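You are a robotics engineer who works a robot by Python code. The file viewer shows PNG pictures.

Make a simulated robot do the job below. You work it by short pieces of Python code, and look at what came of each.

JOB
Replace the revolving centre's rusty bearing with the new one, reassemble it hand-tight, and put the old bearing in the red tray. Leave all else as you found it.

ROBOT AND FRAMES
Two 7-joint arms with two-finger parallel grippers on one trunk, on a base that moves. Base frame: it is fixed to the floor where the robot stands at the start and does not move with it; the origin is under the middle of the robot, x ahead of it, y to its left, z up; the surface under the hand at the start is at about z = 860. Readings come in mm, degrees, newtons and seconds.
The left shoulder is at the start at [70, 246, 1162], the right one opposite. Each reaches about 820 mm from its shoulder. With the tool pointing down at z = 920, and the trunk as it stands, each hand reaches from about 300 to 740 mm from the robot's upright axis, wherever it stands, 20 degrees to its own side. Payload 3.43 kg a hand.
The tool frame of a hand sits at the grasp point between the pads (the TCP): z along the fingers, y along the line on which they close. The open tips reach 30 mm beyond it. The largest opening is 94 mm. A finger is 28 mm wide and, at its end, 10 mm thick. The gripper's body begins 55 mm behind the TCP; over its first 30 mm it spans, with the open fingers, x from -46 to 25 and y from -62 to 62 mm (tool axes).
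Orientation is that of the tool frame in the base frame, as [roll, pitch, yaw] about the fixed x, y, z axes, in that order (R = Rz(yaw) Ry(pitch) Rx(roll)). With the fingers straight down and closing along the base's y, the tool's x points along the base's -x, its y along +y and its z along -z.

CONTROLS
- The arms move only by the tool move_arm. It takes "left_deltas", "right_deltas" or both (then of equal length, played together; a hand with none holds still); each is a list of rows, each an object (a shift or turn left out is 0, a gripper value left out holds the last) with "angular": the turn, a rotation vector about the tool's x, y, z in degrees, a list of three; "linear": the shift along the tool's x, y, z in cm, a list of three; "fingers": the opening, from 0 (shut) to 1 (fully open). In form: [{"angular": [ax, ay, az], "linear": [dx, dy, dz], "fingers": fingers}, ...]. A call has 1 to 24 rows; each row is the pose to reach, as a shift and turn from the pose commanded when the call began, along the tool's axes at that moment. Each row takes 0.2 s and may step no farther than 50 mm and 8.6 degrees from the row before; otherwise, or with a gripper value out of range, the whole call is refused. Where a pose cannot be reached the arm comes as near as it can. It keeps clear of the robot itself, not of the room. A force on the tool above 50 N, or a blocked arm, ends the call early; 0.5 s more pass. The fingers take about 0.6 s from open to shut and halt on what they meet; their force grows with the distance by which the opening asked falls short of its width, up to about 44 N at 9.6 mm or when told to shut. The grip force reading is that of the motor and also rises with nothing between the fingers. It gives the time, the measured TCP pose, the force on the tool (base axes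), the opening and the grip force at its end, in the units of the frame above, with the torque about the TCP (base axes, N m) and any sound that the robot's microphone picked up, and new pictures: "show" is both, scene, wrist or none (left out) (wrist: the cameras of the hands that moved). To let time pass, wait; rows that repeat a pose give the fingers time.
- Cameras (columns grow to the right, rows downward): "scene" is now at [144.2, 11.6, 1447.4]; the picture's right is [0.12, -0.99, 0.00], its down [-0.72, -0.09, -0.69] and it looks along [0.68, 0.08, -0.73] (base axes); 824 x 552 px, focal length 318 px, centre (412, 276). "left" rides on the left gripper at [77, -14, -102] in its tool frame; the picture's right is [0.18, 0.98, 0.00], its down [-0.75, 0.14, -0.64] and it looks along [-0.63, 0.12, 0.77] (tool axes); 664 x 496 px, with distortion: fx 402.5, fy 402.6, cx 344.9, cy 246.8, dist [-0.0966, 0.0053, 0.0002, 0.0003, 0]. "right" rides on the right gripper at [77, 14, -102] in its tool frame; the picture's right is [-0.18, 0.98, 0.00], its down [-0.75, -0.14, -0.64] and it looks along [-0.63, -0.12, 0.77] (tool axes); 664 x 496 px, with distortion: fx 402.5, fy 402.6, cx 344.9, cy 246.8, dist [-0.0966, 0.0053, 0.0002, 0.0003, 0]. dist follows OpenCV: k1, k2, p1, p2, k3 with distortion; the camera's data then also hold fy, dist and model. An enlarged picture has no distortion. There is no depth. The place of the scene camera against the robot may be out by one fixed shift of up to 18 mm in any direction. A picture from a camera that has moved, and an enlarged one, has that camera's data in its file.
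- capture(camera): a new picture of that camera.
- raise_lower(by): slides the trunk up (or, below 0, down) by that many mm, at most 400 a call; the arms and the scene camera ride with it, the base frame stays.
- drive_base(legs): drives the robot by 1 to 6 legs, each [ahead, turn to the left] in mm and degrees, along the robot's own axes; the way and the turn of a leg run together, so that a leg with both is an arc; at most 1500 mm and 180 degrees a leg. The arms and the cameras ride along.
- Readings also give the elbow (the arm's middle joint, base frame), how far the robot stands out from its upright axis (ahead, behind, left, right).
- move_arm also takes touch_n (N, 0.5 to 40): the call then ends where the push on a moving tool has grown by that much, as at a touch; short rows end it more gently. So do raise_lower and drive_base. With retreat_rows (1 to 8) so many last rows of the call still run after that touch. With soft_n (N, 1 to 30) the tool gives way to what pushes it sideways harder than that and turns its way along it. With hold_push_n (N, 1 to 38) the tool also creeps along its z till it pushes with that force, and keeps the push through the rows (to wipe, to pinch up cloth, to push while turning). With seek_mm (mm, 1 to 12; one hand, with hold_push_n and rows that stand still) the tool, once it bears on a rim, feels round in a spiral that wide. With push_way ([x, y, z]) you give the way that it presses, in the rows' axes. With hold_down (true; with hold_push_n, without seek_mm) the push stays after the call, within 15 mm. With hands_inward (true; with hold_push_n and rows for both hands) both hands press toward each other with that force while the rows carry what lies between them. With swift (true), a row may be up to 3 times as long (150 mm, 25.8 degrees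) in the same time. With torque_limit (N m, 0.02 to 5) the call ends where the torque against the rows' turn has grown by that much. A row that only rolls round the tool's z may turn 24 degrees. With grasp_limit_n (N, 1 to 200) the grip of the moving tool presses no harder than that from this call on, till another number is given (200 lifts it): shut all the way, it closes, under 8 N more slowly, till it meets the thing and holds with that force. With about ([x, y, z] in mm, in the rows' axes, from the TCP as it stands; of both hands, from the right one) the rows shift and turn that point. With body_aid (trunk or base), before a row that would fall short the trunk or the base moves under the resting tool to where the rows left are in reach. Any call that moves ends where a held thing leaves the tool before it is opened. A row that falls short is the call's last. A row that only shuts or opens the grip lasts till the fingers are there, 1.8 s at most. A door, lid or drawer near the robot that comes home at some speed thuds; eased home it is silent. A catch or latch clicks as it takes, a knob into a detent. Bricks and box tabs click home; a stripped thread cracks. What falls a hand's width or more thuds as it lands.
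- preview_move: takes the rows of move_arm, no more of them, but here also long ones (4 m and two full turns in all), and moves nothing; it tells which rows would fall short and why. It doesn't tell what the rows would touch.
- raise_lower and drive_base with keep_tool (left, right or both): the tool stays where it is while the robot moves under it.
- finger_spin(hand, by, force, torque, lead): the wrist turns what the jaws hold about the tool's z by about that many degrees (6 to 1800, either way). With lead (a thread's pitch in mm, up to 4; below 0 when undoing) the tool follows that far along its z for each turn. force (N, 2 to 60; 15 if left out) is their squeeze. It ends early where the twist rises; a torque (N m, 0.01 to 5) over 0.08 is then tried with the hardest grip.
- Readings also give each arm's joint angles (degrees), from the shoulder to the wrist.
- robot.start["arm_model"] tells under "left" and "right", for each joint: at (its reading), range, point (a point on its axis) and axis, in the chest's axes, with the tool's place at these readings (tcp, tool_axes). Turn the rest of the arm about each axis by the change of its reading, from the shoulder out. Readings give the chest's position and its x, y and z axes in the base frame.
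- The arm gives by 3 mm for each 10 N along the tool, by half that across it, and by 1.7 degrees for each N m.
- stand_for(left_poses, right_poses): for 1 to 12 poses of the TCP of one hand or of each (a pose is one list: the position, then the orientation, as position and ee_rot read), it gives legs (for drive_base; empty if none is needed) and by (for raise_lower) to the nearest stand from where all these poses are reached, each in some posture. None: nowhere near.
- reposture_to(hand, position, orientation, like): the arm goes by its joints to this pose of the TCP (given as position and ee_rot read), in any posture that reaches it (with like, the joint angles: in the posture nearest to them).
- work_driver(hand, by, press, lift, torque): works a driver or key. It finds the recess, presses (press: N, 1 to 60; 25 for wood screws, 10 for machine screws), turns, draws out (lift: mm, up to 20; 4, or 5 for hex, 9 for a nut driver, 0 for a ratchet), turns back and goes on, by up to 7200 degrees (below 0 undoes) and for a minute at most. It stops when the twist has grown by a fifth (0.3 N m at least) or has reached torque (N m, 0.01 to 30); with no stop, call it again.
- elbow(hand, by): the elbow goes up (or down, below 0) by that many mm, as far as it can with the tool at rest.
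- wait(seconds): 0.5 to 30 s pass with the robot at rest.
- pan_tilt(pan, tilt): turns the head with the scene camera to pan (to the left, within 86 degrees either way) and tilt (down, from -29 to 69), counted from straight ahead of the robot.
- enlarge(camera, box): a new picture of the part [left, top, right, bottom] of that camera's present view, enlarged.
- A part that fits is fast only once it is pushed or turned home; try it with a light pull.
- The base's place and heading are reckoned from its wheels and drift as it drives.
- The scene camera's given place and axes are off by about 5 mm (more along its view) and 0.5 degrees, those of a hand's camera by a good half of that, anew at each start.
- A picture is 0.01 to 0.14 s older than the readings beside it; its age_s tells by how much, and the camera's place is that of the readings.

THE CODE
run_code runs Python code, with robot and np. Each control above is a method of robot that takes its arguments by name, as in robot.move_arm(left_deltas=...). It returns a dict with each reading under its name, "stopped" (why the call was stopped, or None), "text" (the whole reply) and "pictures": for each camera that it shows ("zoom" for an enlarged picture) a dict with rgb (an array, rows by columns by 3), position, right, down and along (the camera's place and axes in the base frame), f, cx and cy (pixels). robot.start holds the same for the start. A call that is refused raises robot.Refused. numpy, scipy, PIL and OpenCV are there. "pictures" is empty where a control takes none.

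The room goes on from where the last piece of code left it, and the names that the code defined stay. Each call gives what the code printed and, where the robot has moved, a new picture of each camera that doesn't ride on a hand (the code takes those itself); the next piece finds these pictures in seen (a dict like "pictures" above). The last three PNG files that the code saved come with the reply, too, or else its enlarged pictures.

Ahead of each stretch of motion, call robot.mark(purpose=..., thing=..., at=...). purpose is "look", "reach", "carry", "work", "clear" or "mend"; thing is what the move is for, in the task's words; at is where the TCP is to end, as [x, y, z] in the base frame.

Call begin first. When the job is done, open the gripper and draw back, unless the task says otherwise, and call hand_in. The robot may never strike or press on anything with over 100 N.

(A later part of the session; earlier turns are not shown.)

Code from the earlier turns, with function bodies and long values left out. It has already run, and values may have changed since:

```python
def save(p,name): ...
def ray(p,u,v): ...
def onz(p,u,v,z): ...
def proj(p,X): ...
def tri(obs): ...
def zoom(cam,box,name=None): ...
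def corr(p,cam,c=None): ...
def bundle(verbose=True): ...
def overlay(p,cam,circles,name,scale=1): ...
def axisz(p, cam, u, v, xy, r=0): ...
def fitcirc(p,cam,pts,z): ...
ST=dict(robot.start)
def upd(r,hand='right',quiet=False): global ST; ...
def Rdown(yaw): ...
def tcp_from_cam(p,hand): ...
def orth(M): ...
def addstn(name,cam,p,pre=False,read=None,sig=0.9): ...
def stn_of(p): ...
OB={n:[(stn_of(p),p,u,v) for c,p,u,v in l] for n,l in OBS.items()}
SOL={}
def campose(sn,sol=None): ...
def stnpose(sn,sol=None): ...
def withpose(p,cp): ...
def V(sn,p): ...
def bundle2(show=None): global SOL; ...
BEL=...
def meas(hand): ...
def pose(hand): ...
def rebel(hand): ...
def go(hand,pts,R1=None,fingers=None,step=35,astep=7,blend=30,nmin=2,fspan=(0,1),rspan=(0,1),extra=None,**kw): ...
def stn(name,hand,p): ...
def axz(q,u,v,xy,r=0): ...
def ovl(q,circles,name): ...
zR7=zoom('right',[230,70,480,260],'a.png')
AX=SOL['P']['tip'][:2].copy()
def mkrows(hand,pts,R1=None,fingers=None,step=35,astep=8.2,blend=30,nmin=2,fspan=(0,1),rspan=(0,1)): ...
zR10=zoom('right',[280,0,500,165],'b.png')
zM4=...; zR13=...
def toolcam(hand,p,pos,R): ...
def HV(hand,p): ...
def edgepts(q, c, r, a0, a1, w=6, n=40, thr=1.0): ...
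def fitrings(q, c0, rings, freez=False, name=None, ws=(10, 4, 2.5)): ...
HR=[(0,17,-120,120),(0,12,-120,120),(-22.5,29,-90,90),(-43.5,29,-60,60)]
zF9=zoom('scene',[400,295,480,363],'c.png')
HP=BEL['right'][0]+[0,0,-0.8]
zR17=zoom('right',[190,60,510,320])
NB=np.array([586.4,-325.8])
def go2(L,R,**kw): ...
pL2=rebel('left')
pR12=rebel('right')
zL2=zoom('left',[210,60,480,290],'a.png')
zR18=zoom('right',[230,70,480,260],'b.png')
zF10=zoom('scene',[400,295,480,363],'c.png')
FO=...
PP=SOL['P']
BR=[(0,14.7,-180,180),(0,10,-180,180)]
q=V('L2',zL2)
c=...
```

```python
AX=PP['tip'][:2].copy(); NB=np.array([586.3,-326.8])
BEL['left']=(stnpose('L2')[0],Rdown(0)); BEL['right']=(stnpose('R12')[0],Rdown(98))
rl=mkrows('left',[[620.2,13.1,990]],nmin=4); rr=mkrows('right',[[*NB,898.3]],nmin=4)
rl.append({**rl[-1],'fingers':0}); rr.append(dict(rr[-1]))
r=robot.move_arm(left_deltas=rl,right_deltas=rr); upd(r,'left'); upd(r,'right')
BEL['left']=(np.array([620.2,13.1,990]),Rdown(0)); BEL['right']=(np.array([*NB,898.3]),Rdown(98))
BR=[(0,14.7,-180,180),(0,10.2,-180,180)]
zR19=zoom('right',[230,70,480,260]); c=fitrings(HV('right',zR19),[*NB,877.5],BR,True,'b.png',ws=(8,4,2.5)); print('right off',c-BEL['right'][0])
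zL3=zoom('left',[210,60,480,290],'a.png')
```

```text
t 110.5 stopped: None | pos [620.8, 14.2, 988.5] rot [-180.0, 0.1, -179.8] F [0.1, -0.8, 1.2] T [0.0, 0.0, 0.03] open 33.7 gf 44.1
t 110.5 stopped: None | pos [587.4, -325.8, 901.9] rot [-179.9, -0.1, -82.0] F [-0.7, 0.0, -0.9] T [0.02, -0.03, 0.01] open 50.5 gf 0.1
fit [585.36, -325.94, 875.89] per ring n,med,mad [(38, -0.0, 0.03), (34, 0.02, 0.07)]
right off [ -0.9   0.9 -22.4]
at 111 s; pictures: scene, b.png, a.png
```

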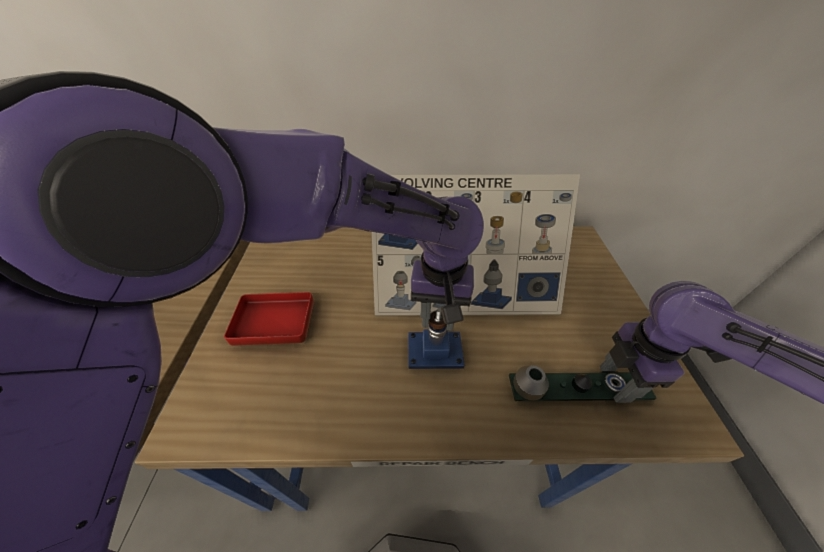

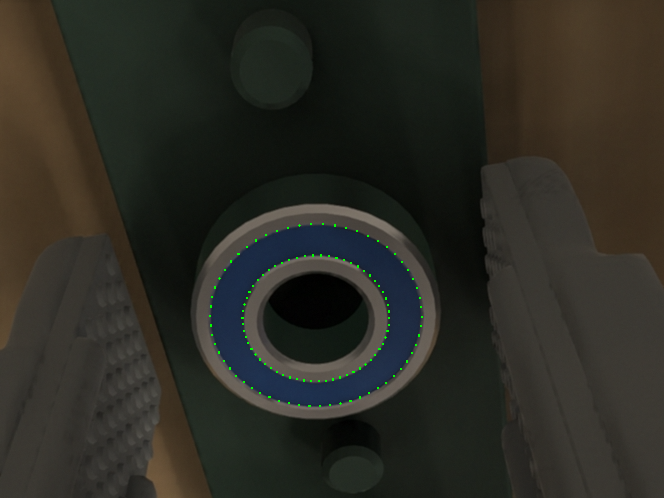

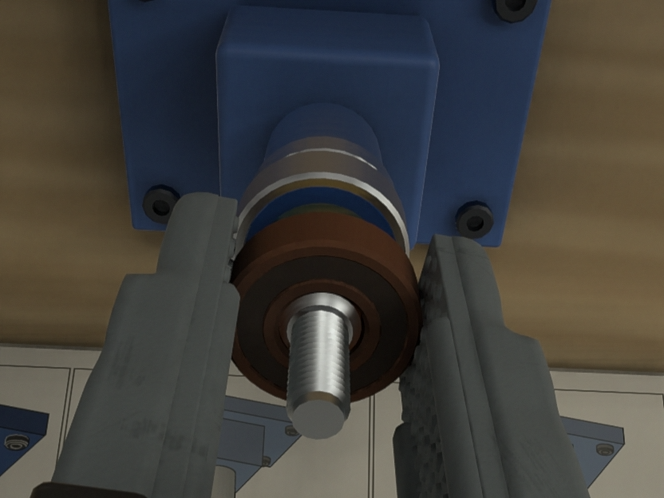

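```python
robot.mark(purpose='carry',thing="rusty bearing",at=[650,373,896])
r=go2(dict(pts=[[620.2,13.1,1010]],R1=Rdown(0),step=5),dict(pts=[[NB[0]-0.8,NB[1]+0.5,896.3]],R1=Rdown(98)),touch_n=30)
zL4=zoom('left',[210,60,480,290],'a.png')
zR20=zoom('right',[230,70,480,260]); c=fitrings(HV('right',zR20),[*NB,876],BR,True,'b.png',ws=(8,4,2.5)); print('right off',c-BEL['right'][0])
zF11=zoom('scene',[400,285,480,353],'c.png')
```

```text
6 every row is in reach
t 112.1 stopped: None | pos [618.4, 14.1, 1009.9] rot [-180.0, 0.1, -179.8] F [0.1, 0.2, -0.6] T [-0.02, 0.01, -0.03] open 33.7 gf 44.0
t 112.1 stopped: None | pos [586.2, -325.4, 898.6] rot [-179.9, -0.1, -82.0] F [-0.6, -0.9, -0.1] T [0.03, 0.0, 0.0] open 50.5 gf 0.1
fit [587.0, -327.37, 876.16] per ring n,med,mad [(12, -0.0, 0.04), (12, -0.01, 0.12)]
right off [  1.5  -1.1 -20.1]
at 112 s; pictures: scene, a.png, b.png, c.png
```

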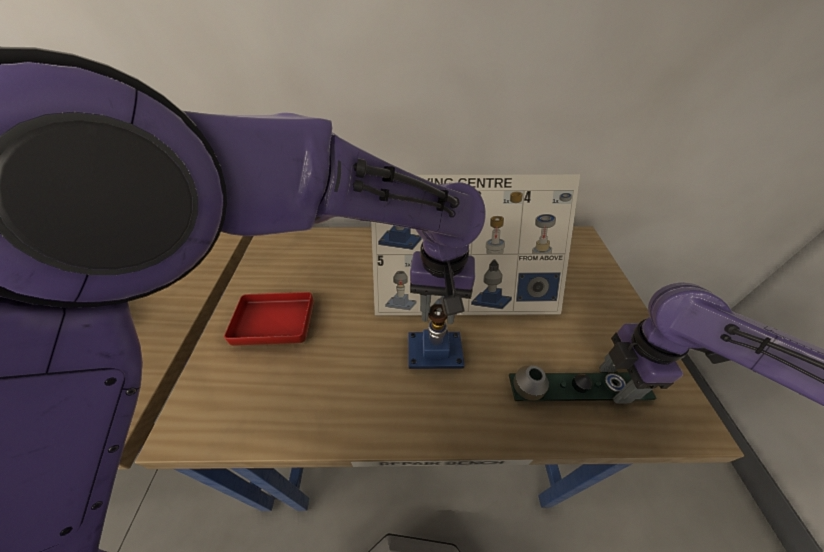

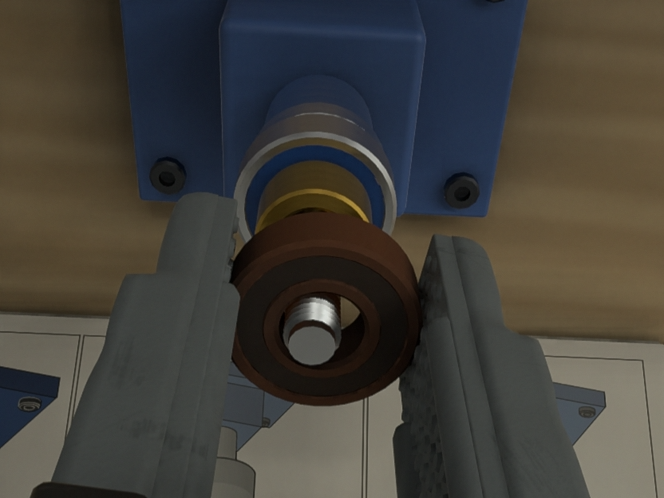

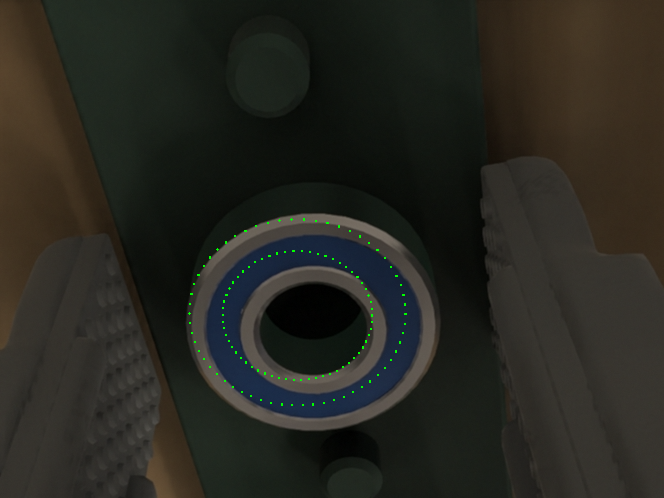

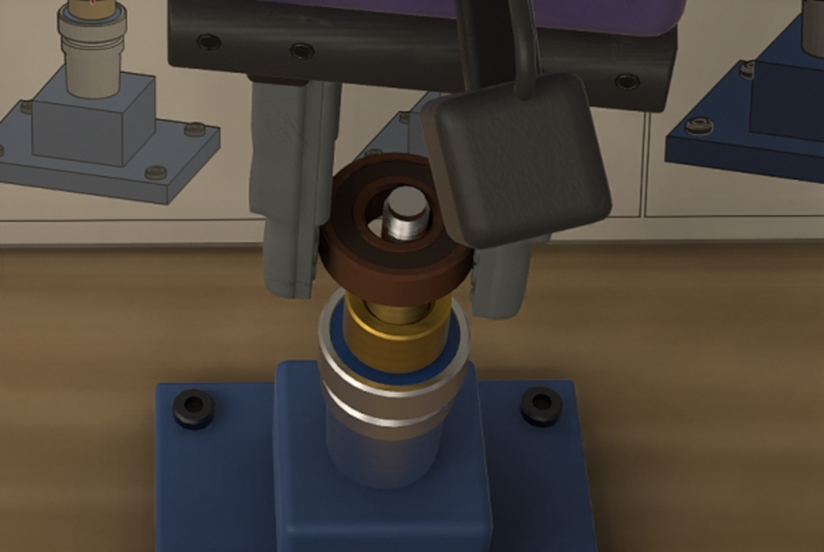

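```python
q=HV('right',zR20); c=fitrings(q,onz(q,313,329,876),BR,True,ws=(6,4,2.5)); print('right off',c-BEL['right'][0])
robot.mark(purpose='reach',thing="new bearing",at=list(BEL['right'][0]))
r=upd(robot.move_arm(right_deltas=[{'fingers':0}]))
zR21=zoom('right',[230,70,480,260]); q=HV('right',zR21); c=fitrings(q,onz(q,309,329,876),BR,True,ws=(6,4,2.5)); print('right off',c-BEL['right'][0])
if 31<ST['right_opening']<36:
    robot.mark(purpose='carry',thing="rusty bearing to the red tray (left hand), new bearing to the shaft (right hand)",at=[650,373,896])
    TR=np.array([650.,373])
    r=go2(dict(pts=[[620.4,12.8,1048],[640,260,1048],[*TR,975],[*TR,910]],R1=Rdown(9),blend=[14,70,35],rspan=(.3,.9)),
          dict(pts=[[*BEL['right'][0][:2],970],[605,-130,1062],[*AX,1062],[*AX,1038]],R1=Rdown(98),blend=[35,50,12]))
    pR13=rebel('right'); stn('R13','right',pR13); pL3=rebel('left'); save(pL3,'a.png')
    zR22=zoom('right',[230,50,480,240],'b.png')
    zF12=zoom('scene',[400,285,480,353],'c.png')
```

```text
fit [584.92, -325.57, 876.86] per ring n,med,mad [(36, -0.01, 0.03), (33, 0.03, 0.06)]
right off [ -0.6   0.7 -19.4]
t 112.8 stopped: None | pos [586.3, -325.4, 898.5] rot [-180.0, 0.0, -82.0] F [-0.5, -0.4, 0.2] T [0.03, 0.04, -0.02] open 33.6 gf 43.5
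    left_mean force: [-0.1, 0.01, -0.31]
    right_mean force: [0.02, -0.2, 1.02]
fit [585.33, -325.4, 876.79] per ring n,med,mad [(37, -0.01, 0.04), (33, 0.05, 0.06)]
right off [ -0.2   0.9 -19.5]
19 every row is in reach
t 117.3 stopped: None | pos [649.7, 373.1, 909.6] rot [-179.9, -0.1, -171.1] F [-1.0, 0.5, -0.9] T [-0.01, 0.0, -0.01] open 33.7 gf 43.9
t 117.3 stopped: None | pos [622.9, 14.1, 1038.3] rot [-179.9, 0.0, -82.0] F [-0.5, -0.2, -0.6] T [-0.04, 0.02, 0.01] open 33.6 gf 43.9
belief [ 623.    13.5 1038.8] [-179.9   -0.1  -82. ] cam [ 623.2   13.  1039.2]
belief [649.5 373.2 909.2] [-179.9   -0.1 -171. ] cam [649.3 373.4 908.9]
at 117 s; pictures: scene, a.png, b.png, c.png
```

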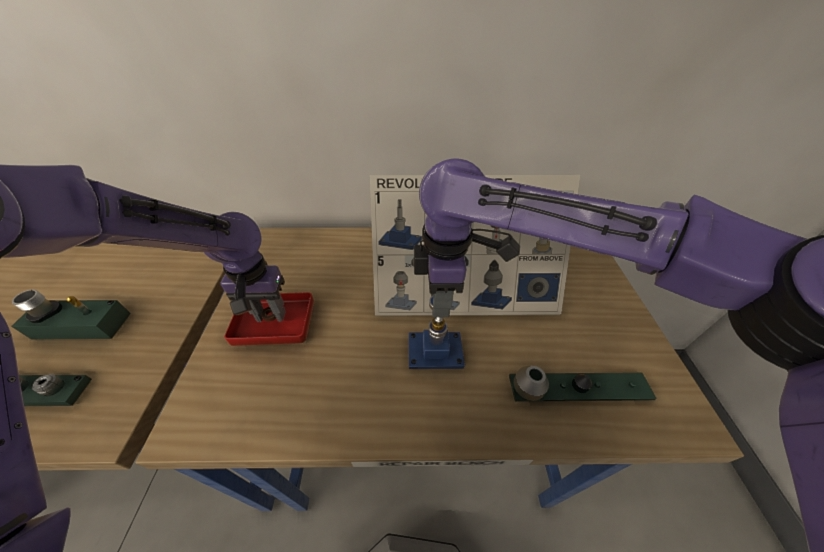

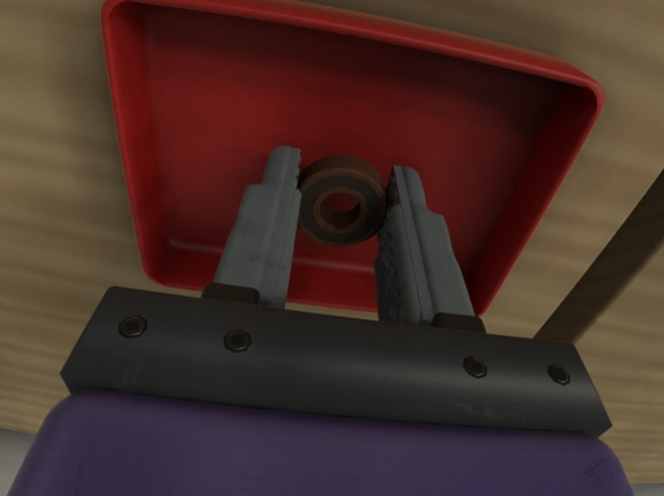

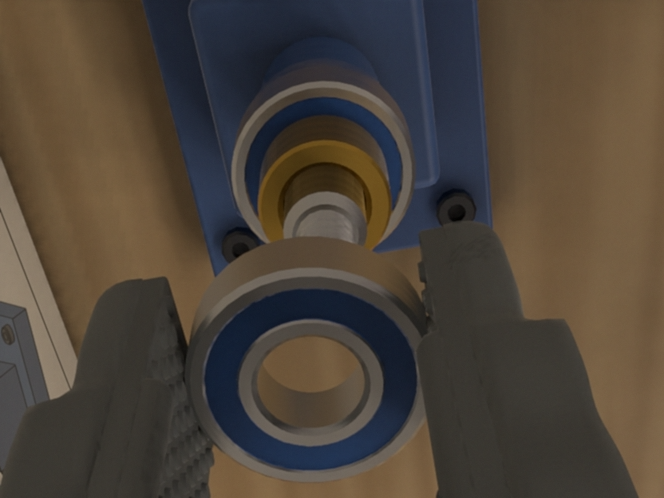

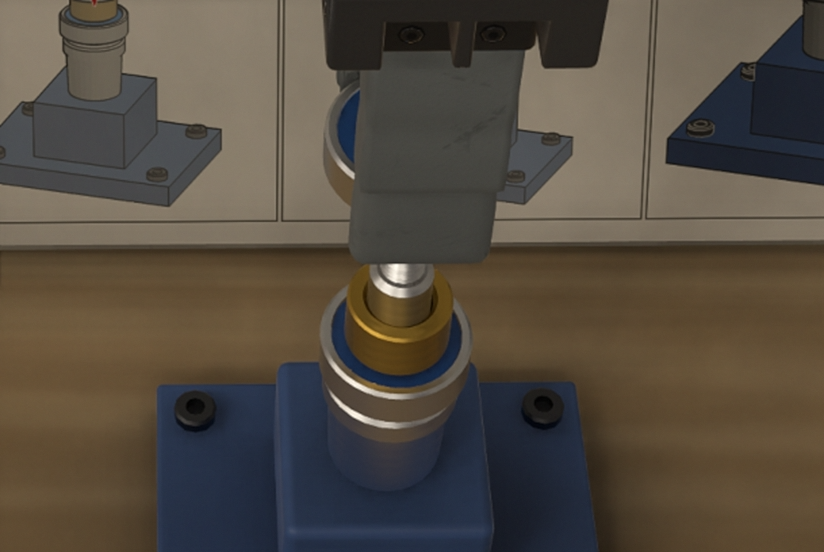

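```python
BEL['left']=(BEL['left'][0],Rdown(9))
robot.mark(purpose='carry',thing="rusty bearing",at=[650,373,896])
r=go('left',[[649.5,373.2,889]],None,step=4,touch_n=3)
if r['stopped'] or ST['left_position'][2]<897:
    robot.mark(purpose='clear',thing="rusty bearing",at=[590,340,1060])
    r=upd(robot.move_arm(left_deltas=[{'fingers':56/94}]),'left')
    p0=BEL['left'][0]
    r=go('left',[[*p0[:2],985],[590,340,1060]],Rdown(9),blend=35)
zT2=zoom('scene',[215,280,325,355],'a.png')
pR14=rebel('right'); stn('R14','right',pR14)
zR23=zoom('right',[230,50,480,240])
q=HV('right',zR23)
cb=fitrings(q,onz(q,311,383,BEL['right'][0][2]-19.5),BR,True,ws=(6,4,2.5)); print('held off',cb-BEL['right'][0])
c1=fitrings(q,onz(q,323,170,950.8),[(0,14.7,-100,100)],True,'b.png',ws=(6,4,2.5)); print('lower brg',c1-cb)
c1=fitrings(q,onz(q,323,170,950.8),[(0,14.7,-100,100)],False,'b.png',ws=(6,4,2.5)); print('lower brg',c1-cb)
print('bolts',onz(q,457,212,873.8)-PP['bNL'],onz(q,240,250,873.8)-PP['bFL'])
```

```text
t 119.3 stopped: stopped in row 7 (left hand): the force on the tool changed by as much as was asked; the commanded pose now lies on the row's line, as far along as the tool got | pos [648.7, 374.5, 894.6] rot [180.0, -0.1, -171.1] F [0.1, 0.4, 0.3] T [-0.01, -0.02, 0.01] open 33.7 gf 44.2
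belief [648.4 373.9 893.7] [-180.    -0.1 -171.1] cam [648.1 373.4 892.9]
t 119.9 stopped: None | pos [648.4, 374.3, 894.8] rot [180.0, -0.1, -171.1] F [0.7, 0.0, 0.9] T [0.01, -0.05, -0.01] open 55.6 gf 0.0
    left_mean force: [0.3, -0.07, 0.3]
    right_mean force: [0.03, 0.13, -0.61]
t 122.2 stopped: None | pos [591.9, 341.8, 1060.4] rot [180.0, -0.1, -171.1] F [0.6, -0.7, 0.9] T [-0.02, 0.0, 0.01] open 55.6 gf 0.0
belief [ 623.4   13.5 1038.9] [-179.9   -0.1  -82. ] cam [ 623.5   12.9 1039.3]
fit [623.29, 14.47, 1019.17] per ring n,med,mad [(34, -0.03, 0.03), (34, 0.06, 0.09)]
held off [ -0.1   1.  -19.7]
fit [620.23, 9.23, 953.99] per ring n,med,mad [(26, -0.02, 0.11)]
lower brg [ -3.1  -5.2 -65.2]
fit [620.3, 10.2, 950.8] per ring n,med,mad [(22, -0.02, 0.1)]
lower brg [ -3.   -4.3 -68.4]
bolts [ 0.3 -0.4  0.1] [ 0.4 -0.4  0. ]
at 122 s; pictures: scene, a.png, b.png
```

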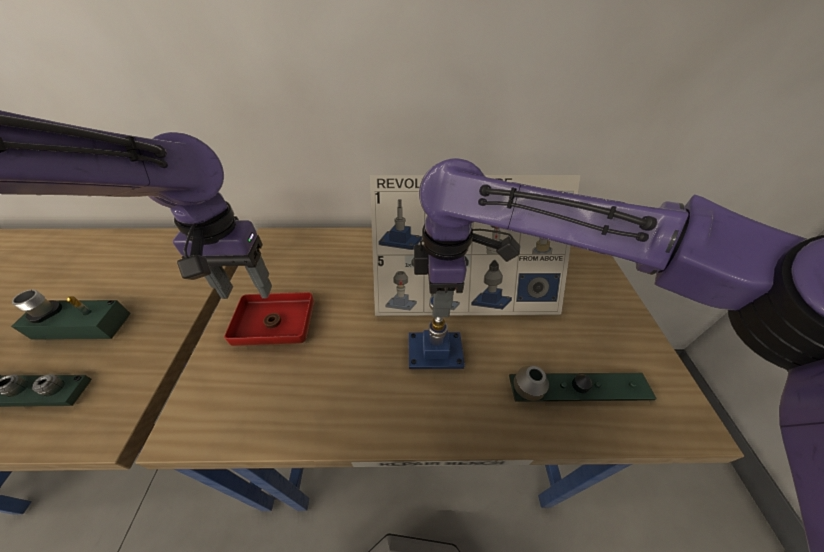

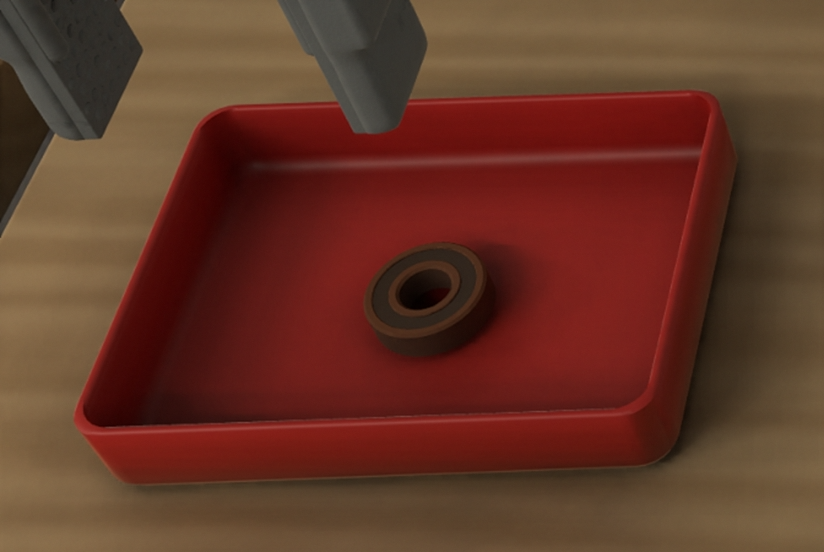

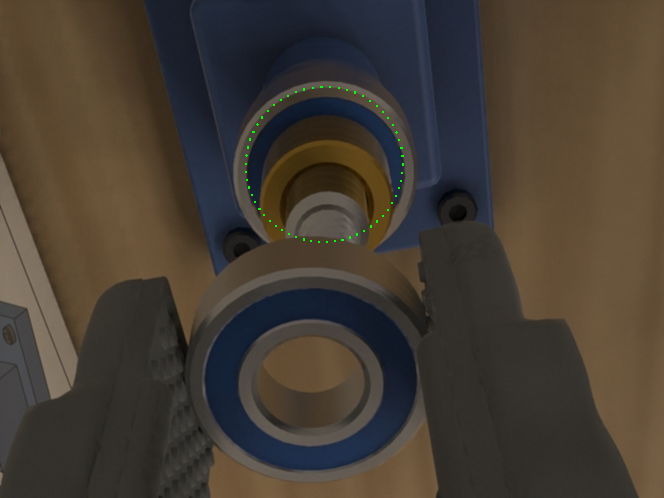

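```python
c1=fitrings(q,[*AX,950.8],[(0,14.7,-100,100)],False,ws=(4,2.5)); print('lower brg',c1-cb)
d=(c1-cb)[:2]; assert np.linalg.norm(d-[-2.9,-1.6])<1.2
p0=BEL['right'][0]; BEL['right']=(p0,Rdown(98))
robot.mark(purpose='carry',thing="new bearing",at=[*(p0[:2]+d),995])
r=go('right',[[*(p0[:2]+d),1033],[*(p0[:2]+d),1009]],None,step=5,blend=3,touch_n=4)
zR24=zoom('right',[230,50,480,240]); q=HV('right',zR24)
cb=fitrings(q,BEL['right'][0]+[-.1,1,-19.6],BR,True,ws=(4,2.5)); print('held off',cb-BEL['right'][0])
c1=fitrings(q,[*AX,950.8],[(0,14.7,-70,70)],False,'b.png',ws=(6,4,2.5)); print('lower brg',c1-cb)
save(zR24,'a.png'); zF13=zoom('scene',[400,285,480,353],'c.png')
```

```text
fit [620.34, 11.93, 950.8] per ring n,med,mad [(26, 0.02, 0.04)]
lower brg [ -2.9  -2.5 -68.4]
t 125.2 stopped: None | pos [620.3, 12.6, 1007.5] rot [-179.9, -0.1, -82.0] F [-0.2, -0.5, -0.4] T [0.01, -0.03, -0.01] open 33.6 gf 43.9
fit [620.26, 11.76, 989.58] per ring n,med,mad [(31, -0.01, 0.03), (29, 0.06, 0.06)]
held off [ -0.2   0.8 -19.4]
fit [620.3, 12.02, 950.8] per ring n,med,mad [(40, 0.0, 0.04)]
lower brg [  0.    0.3 -38.8]
at 125 s; pictures: scene, b.png, a.png, c.png
```

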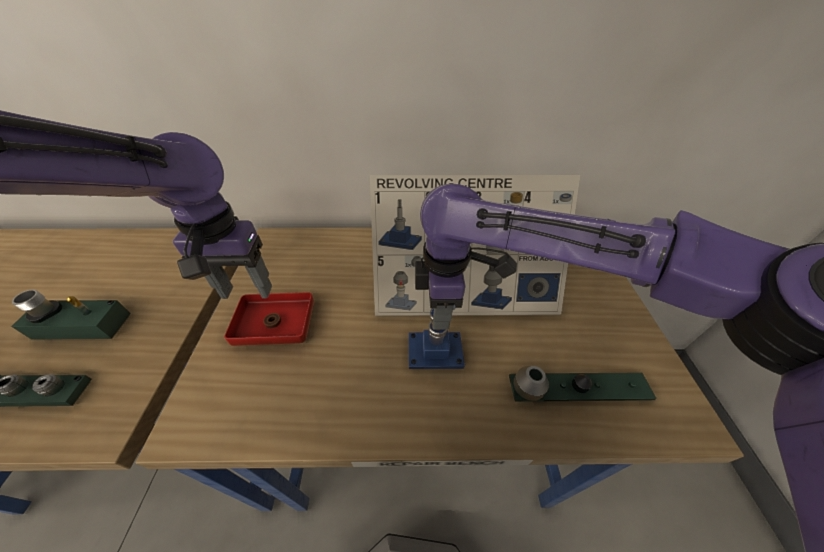

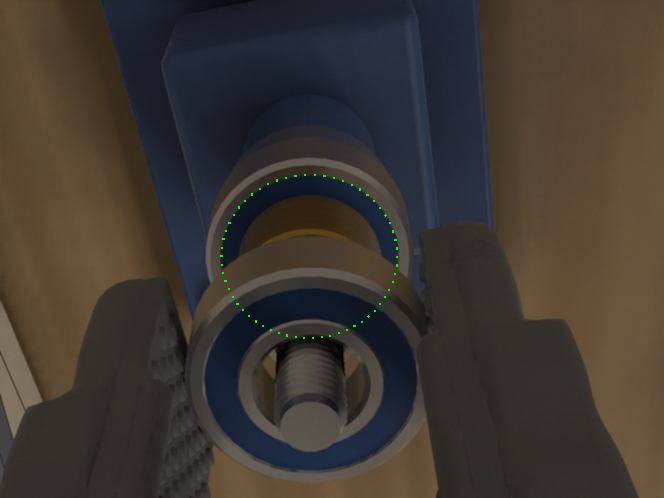

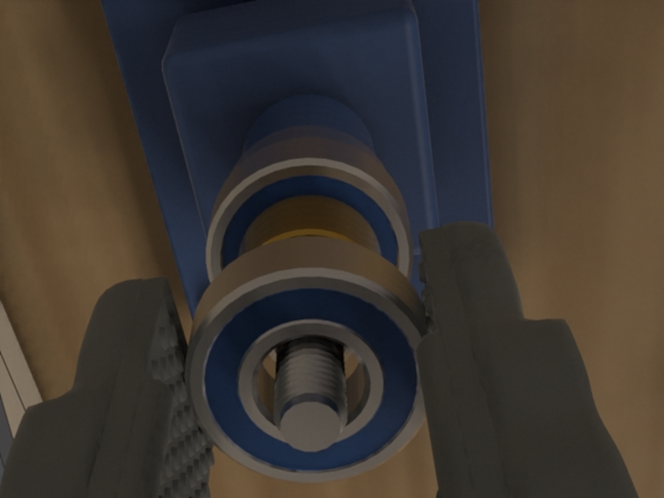

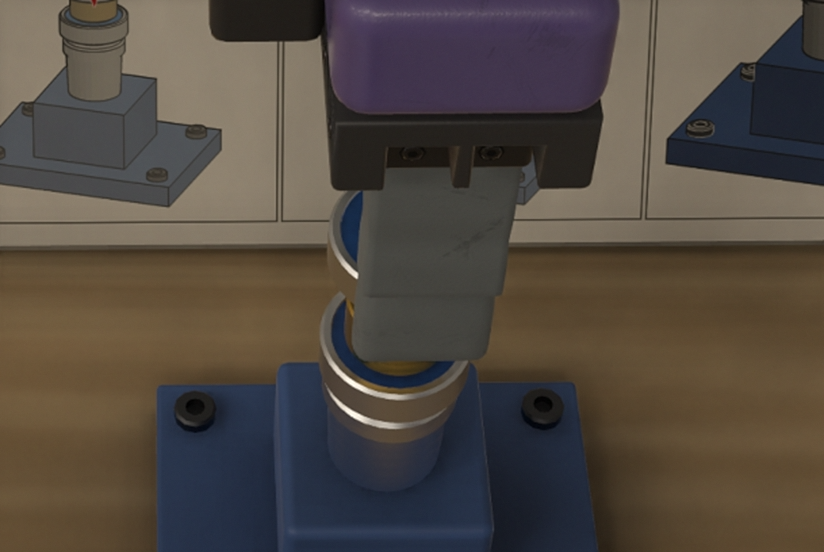

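```python
c2=fitrings(q,c1,[(0,14.7,-70,70)],True,ws=(2.5,2.5)); print('lower free',c2-cb)
print('tip',onz(q,310,427,997.6)-cb)
p0=BEL['right'][0]
robot.mark(purpose='work',thing="new bearing (press onto its seat)",at=[p0[0],p0[1]+0.6,994.5])
r=go('right',[p0+[0,0.6,-2],p0+[0,0.6,-20]],None,step=2,blend=1,touch_n=12)
zR25=zoom('right',[230,50,480,290]); q=HV('right',zR25)
cb=fitrings(q,BEL['right'][0]+[-.1,1,-19.6],BR,True,ws=(6,4,2.5)); print('held off',cb-BEL['right'][0])
save(zR25,'a.png'); zF14=zoom('scene',[400,285,480,353],'c.png')
```

```text
fit [620.27, 11.03, 953.5] per ring n,med,mad [(40, 0.0, 0.01)]
lower free [  0.   -0.7 -36.1]
tip [0.2 1.5 8. ]
t 128.2 stopped: None | pos [621.0, 12.8, 995.5] rot [-179.8, 0.0, -82.0] F [-0.1, 1.8, 10.7] T [0.0, 0.08, 0.03] open 33.6 gf 43.9
fit [620.3, 12.48, 969.36] per ring n,med,mad [(30, -0.01, 0.05), (34, 0.05, 0.08)]
held off [ -0.1   1.  -19.6]
at 128 s; pictures: scene, a.png, c.png
```

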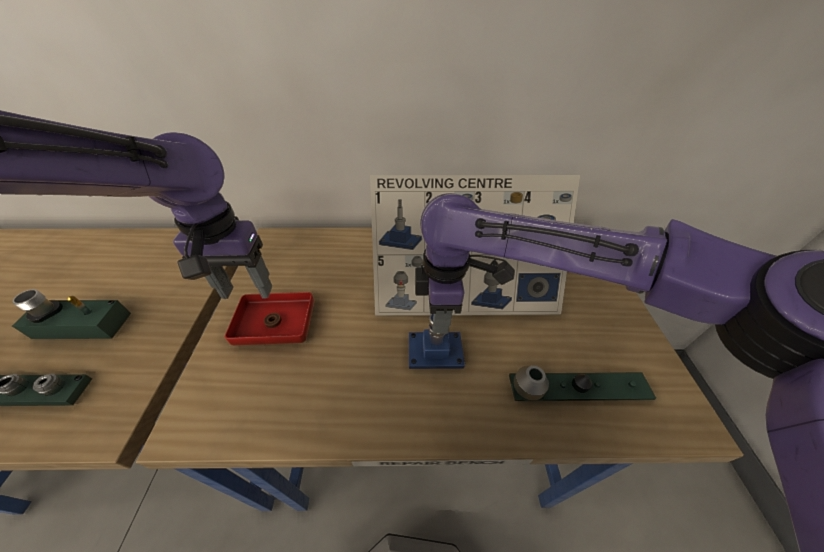

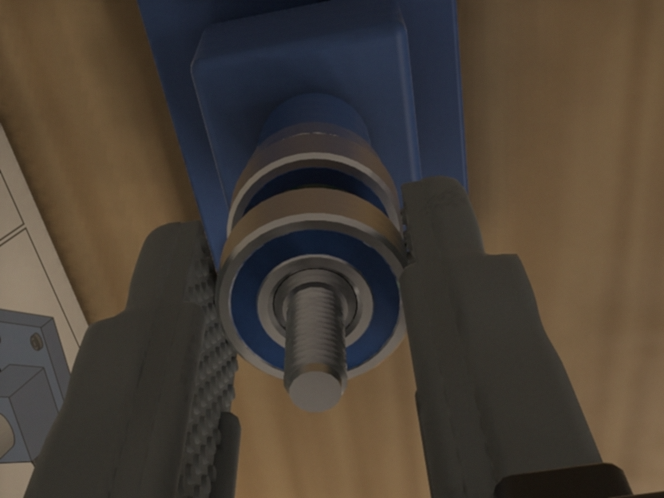

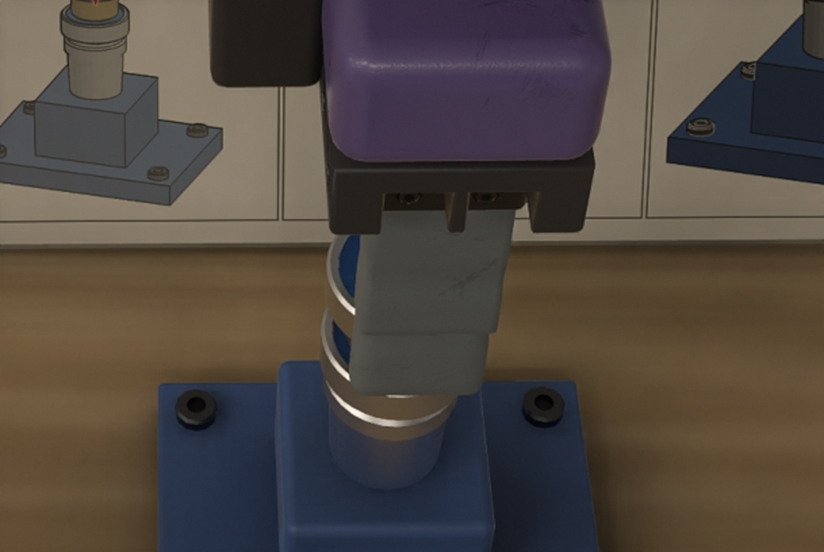

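```python
print('tip above bearing',axz(q,317,393,cb)[0]-cb[2])
qo=V('L2',zL2); co=fitrings(qo,[619.5,13.1,975.6],[(0,14.7,-150,150),(0,10.2,-130,130)],True,ws=(2.5,2.5)); print('old: tip above',axz(qo,337,413,co)[0]-co[2])
robot.mark(purpose='clear',thing="new bearing",at=[*AX,1045])
p0=BEL['right'][0]
r=go('right',[p0+[0,0,3.5]],None,nmin=1,extra=[56])
zR26=zoom('right',[230,50,480,290],'b.png'); rebel('right'); BEL['right']=(BEL['right'][0],Rdown(98))
HG=np.array([565.5,-168.2,901.5])
robot.mark(purpose='reach',thing="revolving centre's housing",at=list(HG))
r=go('right',[[*AX,1052],[585,-110,1052],[*HG[:2],985],HG],Rdown(98),fingers=78,fspan=(.1,.6),blend=[16,50,30],step=40)
rebel('right'); BEL['right']=(BEL['right'][0],Rdown(98))
zR27=zoom('right',[190,60,510,320]); c=fitrings(HV('right',zR27),[565.7,-168.5,910.8],HR,True,'a.png'); print(c-BEL['right'][0])
zF15=zoom('scene',[400,295,480,363],'c.png')
```

```text
tip above bearing 24.142026485671067
fit [619.67, 13.2, 975.47] per ring n,med,mad [(36, 0.04, 0.06), (40, -0.06, 0.07)]
old: tip above 23.232990914319203
t 129.2 stopped: None | pos [620.5, 11.4, 992.2] rot [-179.8, 0.0, -82.0] F [-1.3, 0.3, -0.2] T [0.04, -0.03, 0.02] open 56.1 gf 0.1
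belief [620.2   9.5 992.6] [-179.8   -0.   -82. ] cam [619.9   7.6 993. ]
t 132.1 stopped: None | pos [564.4, -165.8, 903.0] rot [-179.9, -0.1, -82.0] F [0.2, -0.3, -0.1] T [-0.01, 0.01, 0.01] open 78.0 gf 0.0
belief [ 565.1 -166.9  902.6] [-179.9   -0.1  -82. ] cam [ 565.8 -168.   902.2]
fit [565.46, -168.12, 910.36] per ring n,med,mad [(40, -0.12, 0.12), (40, -0.04, 0.04), (39, 0.04, 0.04), (40, 0.0, 0.04)]
[ 0.3 -1.2  7.8]
at 132 s; pictures: scene, b.png, a.png, c.png
```

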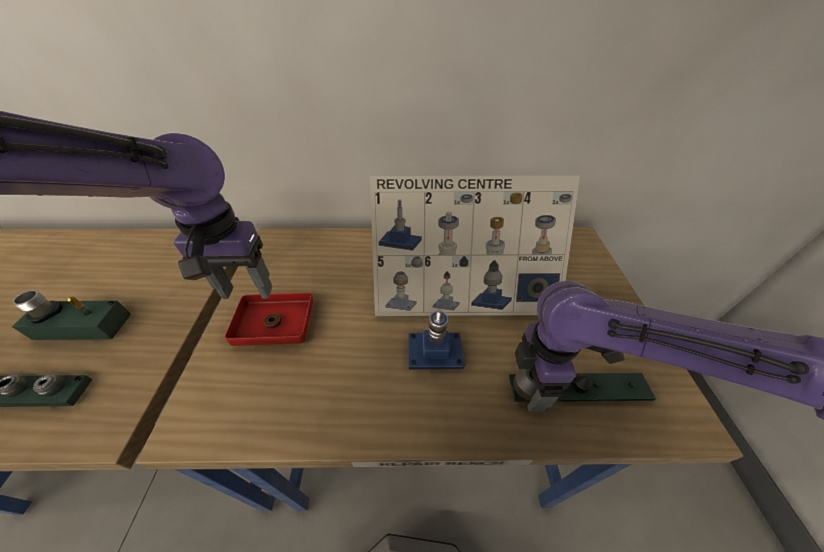

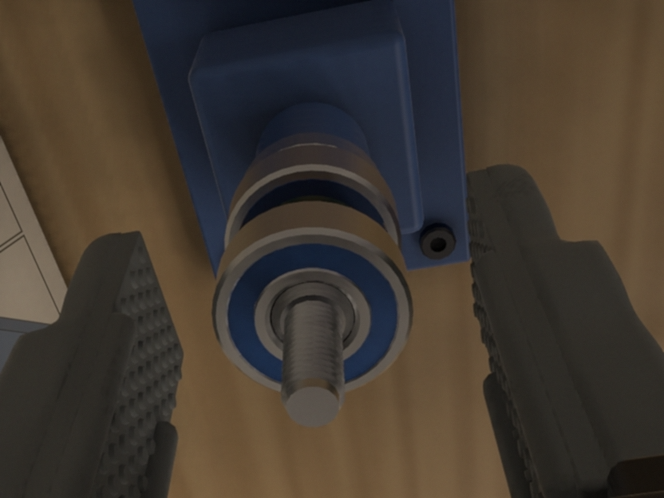

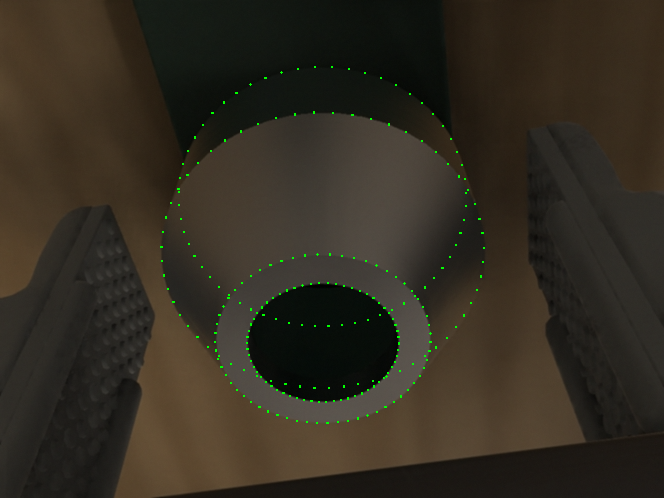

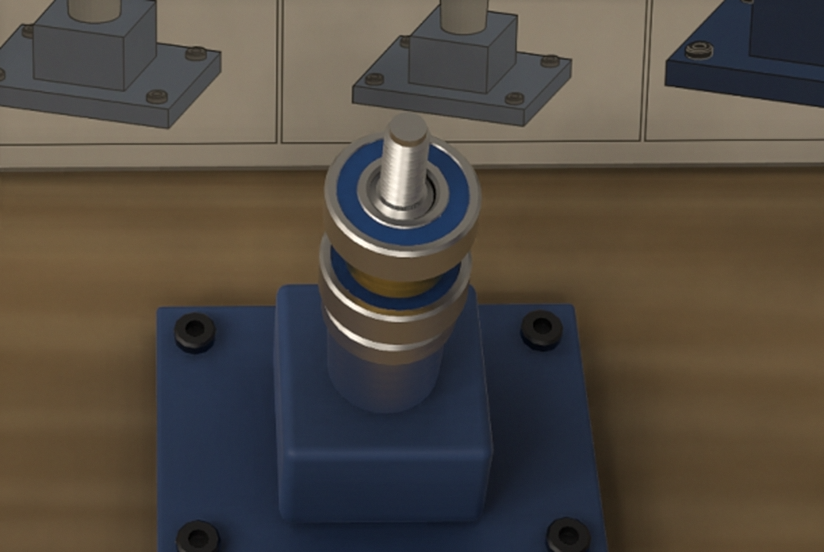

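```python
p0=BEL['right'][0]+[0.3,-1.2,-2.4]
r=go('right',[p0],None,nmin=1,extra=[0])
zR28=zoom('right',[190,60,510,320]); c=fitrings(HV('right',zR28),p0+[0,0,10.2],HR,True); print(c-BEL['right'][0])
robot.mark(purpose='carry',thing="revolving centre's housing",at=[*AX,970.5])
r=go('right',[[*p0[:2],990],[590,-100,1060],[*AX,1060],[*AX,1038]],Rdown(98),blend=[35,50,11],step=35)
rebel('right')
zR29=zoom('right',[190,30,510,300]); q=HV('right',zR29); ch=fitrings(q,BEL['right'][0]+[0,0,10.2],HR,True,'a.png'); print(ch-BEL['right'][0])
zR30=zoom('right',[250,0,460,158],'b.png'); print(proj(HV('right',zR30),[PP[k] for k in ('bNL','bNR','bFL','bFR')]))
zF16=zoom('scene',[400,280,480,348],'c.png')
```

```text
t 133.1 stopped: None | pos [564.7, -168.0, 900.6] rot [-179.9, -0.1, -82.0] F [-0.3, 0.6, 4.9] T [0.12, 0.22, 0.03] open 57.3 gf 43.3
fit [565.57, -168.08, 910.06] per ring n,med,mad [(40, -0.12, 0.12), (40, -0.04, 0.04), (35, 0.04, 0.04), (36, 0.05, 0.07)]
[0.2 0.  9.9]
t 136.3 stopped: None | pos [621.1, 13.5, 1036.4] rot [-179.9, 0.0, -82.0] F [0.1, 0.0, -3.4] T [-0.04, 0.03, 0.04] open 57.3 gf 43.9
belief [ 620.6   12.2 1036.3] [-179.9   -0.   -82. ] cam [ 620.1   10.8 1036.1]
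fit [620.73, 12.2, 1046.13] per ring n,med,mad [(37, -0.12, 0.12), (40, -0.01, 0.04), (32, 0.01, 0.05), (33, 0.05, 0.05)]
[0.2 0.  9.9]
[[466.8 418.5]
 [420.  -39.5]
 [214.5 462.3]
 [106.8  30.6]]
at 136 s; pictures: scene, a.png, b.png, c.png
```

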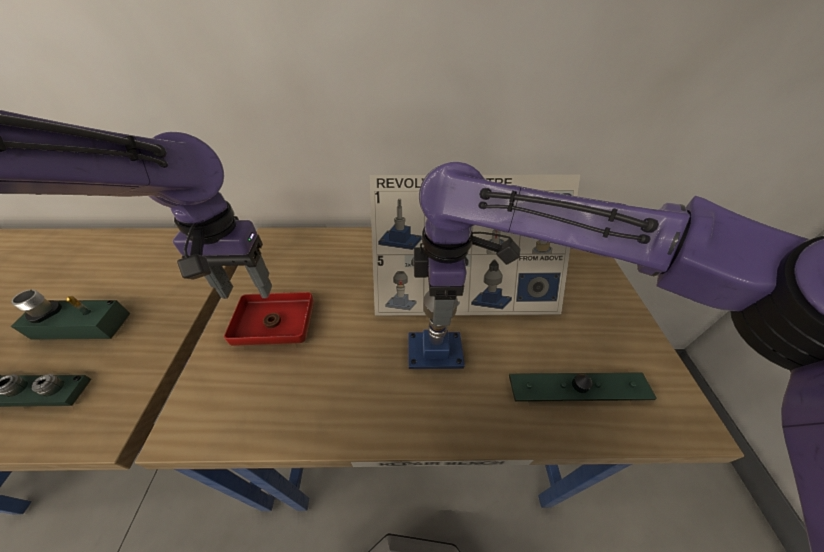

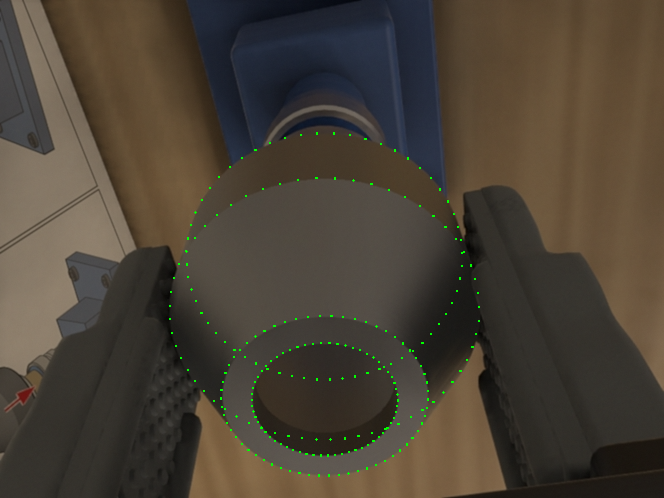

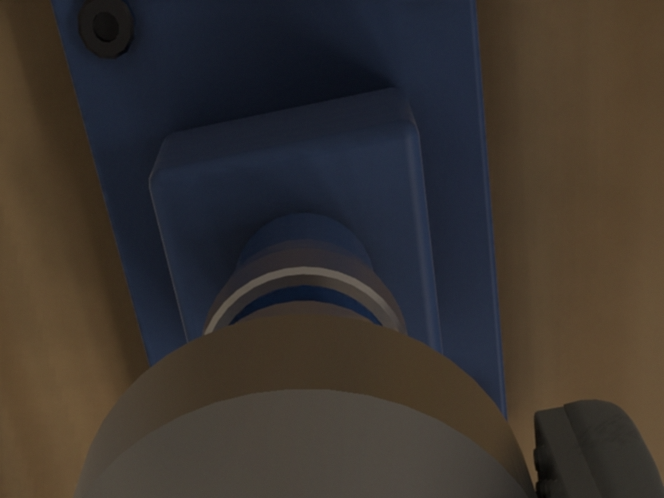

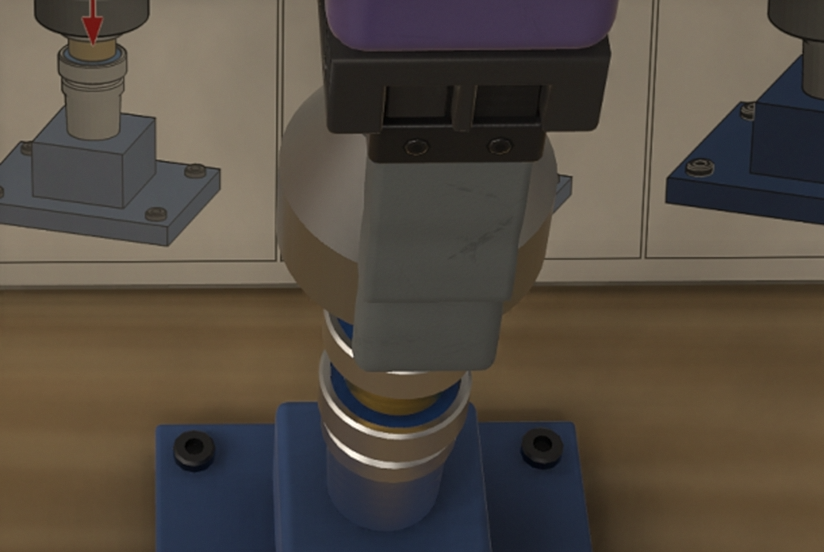

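```python
q=HV('right',zR30); e1=onz(q,106,26,873.8)-PP['bFR']; print('bolt err',e1)
c1=fitrings(q,[AX[0],AX[1]-1.5,950.8],[(0,14.7,-45,45)],False,ws=(4,2.5)); print('lower brg - housing',c1-ch)
qs=corr(zF16,'scene'); print('scene L,R',axz(qs,278,170,AX),axz(qs,557,175,AX),'lower',axz(qs,319,375,AX),axz(qs,470,380,AX))
p0=BEL['right'][0]; BEL['right']=(p0,Rdown(98))
xy=p0[:2]+[-0.1,0.1]
r=go('right',[[*xy,1013]],None,step=8,touch_n=6)
if r['stopped'] is None:
    r=go('right',[[*xy,966]],None,step=3,touch_n=11)
zR31=zoom('right',[190,60,510,320],'a.png')
zF17=zoom('scene',[400,285,480,353],'c.png')
```

```text
bolt err [ 0.  -0.8  0.1]
fit [620.5, 11.46, 950.8] per ring n,med,mad [(40, -0.0, 0.04)]
lower brg - housing [ -0.2  -0.7 -95.3]
scene L,R (1021.0, 28.6) (1029.6, 29.0) lower (946.6, 17.1) (951.8, 17.4)
t 138.0 stopped: None | pos [618.7, 13.8, 1014.5] rot [-179.9, -0.1, -82.0] F [0.8, 0.7, -5.0] T [0.0, 0.02, -0.01] open 57.3 gf 43.7
t 142.5 stopped: None | pos [618.6, 13.7, 971.3] rot [-179.8, -0.1, -82.0] F [0.5, -0.5, 5.1] T [0.02, 0.04, 0.02] open 57.3 gf 43.4
at 143 s; pictures: scene, a.png, c.png
```

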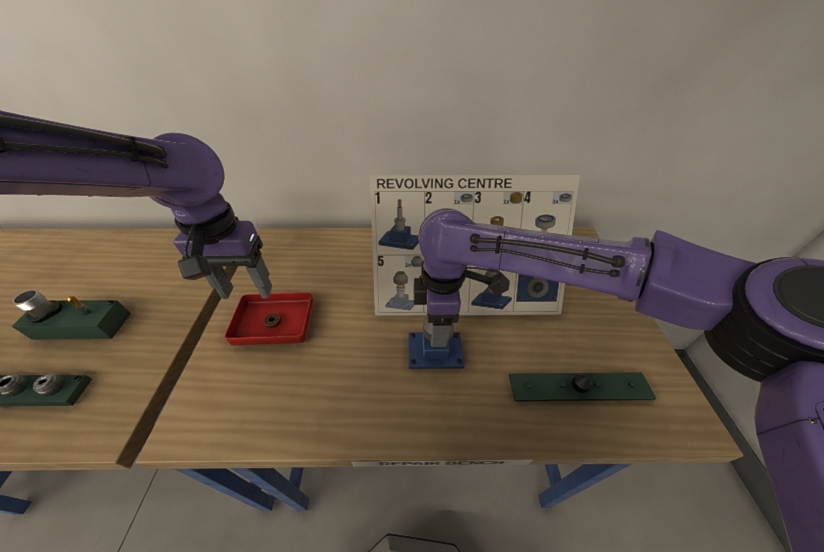

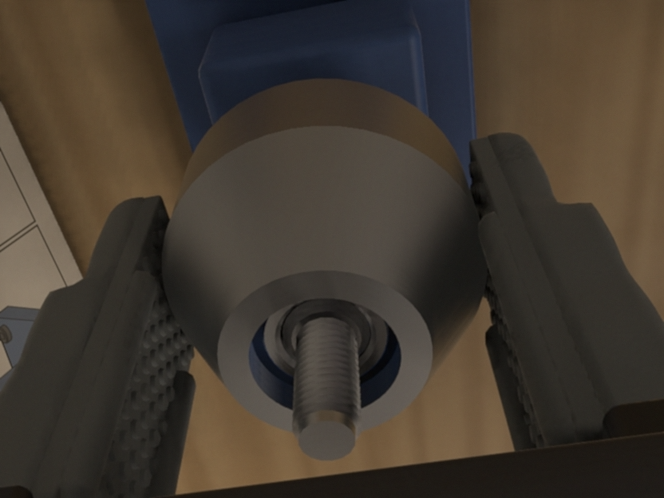

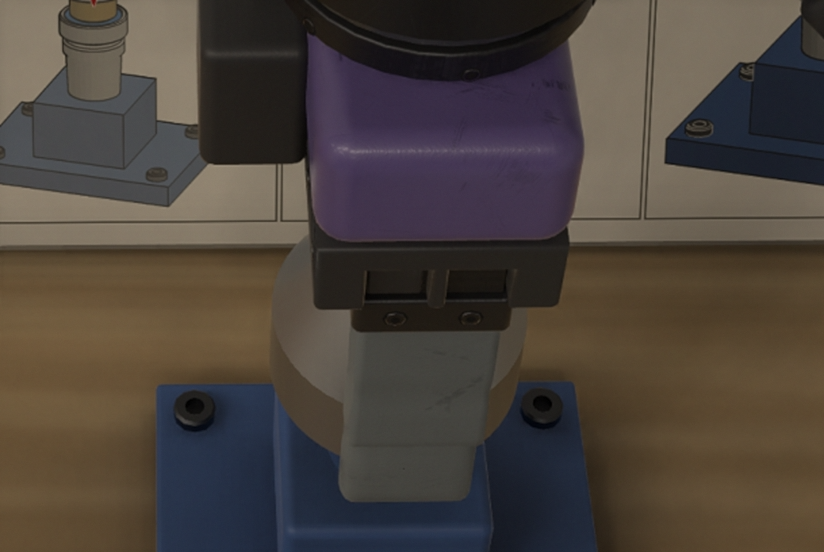

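```python
q=HV('right',zR31); ch=fitrings(q,BEL['right'][0]+[0,0,10],HR,True); print('tip above housing',axz(q,327,440,ch)[0]-ch[2],'(was 16.9)')
robot.mark(purpose='clear',thing="revolving centre's housing",at=[*AX,1045])
p0=BEL['right'][0]
r=go('right',[p0+[0,0,2]],None,nmin=1,extra=[78])
rebel('right'); BEL['right']=(BEL['right'][0],Rdown(98))
CG=np.array([577.8,-263.4,901])
robot.mark(purpose='reach',thing="revolving centre's cone tip",at=list(CG))
r=go('right',[[*AX,1052],[595,-140,1052],[*CG[:2],985],CG],Rdown(125),fingers=50,fspan=(.35,.75),rspan=(.35,.8),blend=[16,55,30],step=40)
rebel('right'); BEL['right']=(BEL['right'][0],Rdown(125))
zR32=zoom('right',[230,70,480,260],'a.png')
zF18=zoom('scene',[400,285,480,353],'c.png')
CR=[(0,3.5,-180,180),(-17.3,14.6,-60,60)]
qo=V('R4',zR7)
for rg in CR: fitrings(qo,[*AX,1015.7],[rg],False,ws=(6,3))
c=fitrings(qo,[*AX,1015.7],CR,True,'b.png',ws=(6,3)); print(c-stnpose('R4')[0])
```

```text
fit [620.64, 12.28, 975.86] per ring n,med,mad [(39, -0.12, 0.12), (40, -0.03, 0.07), (34, 0.01, 0.04), (40, 0.01, 0.04)]
tip above housing 17.23505472177078 (was 16.9)
t 143.2 stopped: None | pos [619.7, 14.7, 968.9] rot [-179.8, -0.1, -82.0] F [-0.5, -0.8, -0.6] T [0.0, 0.02, -0.03] open 78.3 gf 0.1
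belief [620.4  13.4 968.8] [-179.8   -0.1  -82. ] cam [621.   12.  968.7]
t 146.9 stopped: None | pos [579.4, -264.0, 902.0] rot [180.0, 0.0, -55.1] F [1.1, -0.3, -0.4] T [-0.01, 0.01, -0.03] open 49.9 gf 0.1
belief [ 579.1 -264.9  901.4] [180.   -0.  -55.2] cam [ 578.7 -265.7  900.8]
fit [621.04, 13.01, 1015.7] per ring n,med,mad [(16, 0.01, 0.07)]
fit [620.34, 12.99, 1015.7] per ring n,med,mad [(38, 0.01, 0.05)]
fit [619.21, 13.22, 1017.93] per ring n,med,mad [(18, 0.0, 0.07), (37, 0.01, 0.02)]
[-1.   0.2  5.4]
at 147 s; pictures: scene, a.png, c.png, b.png
```

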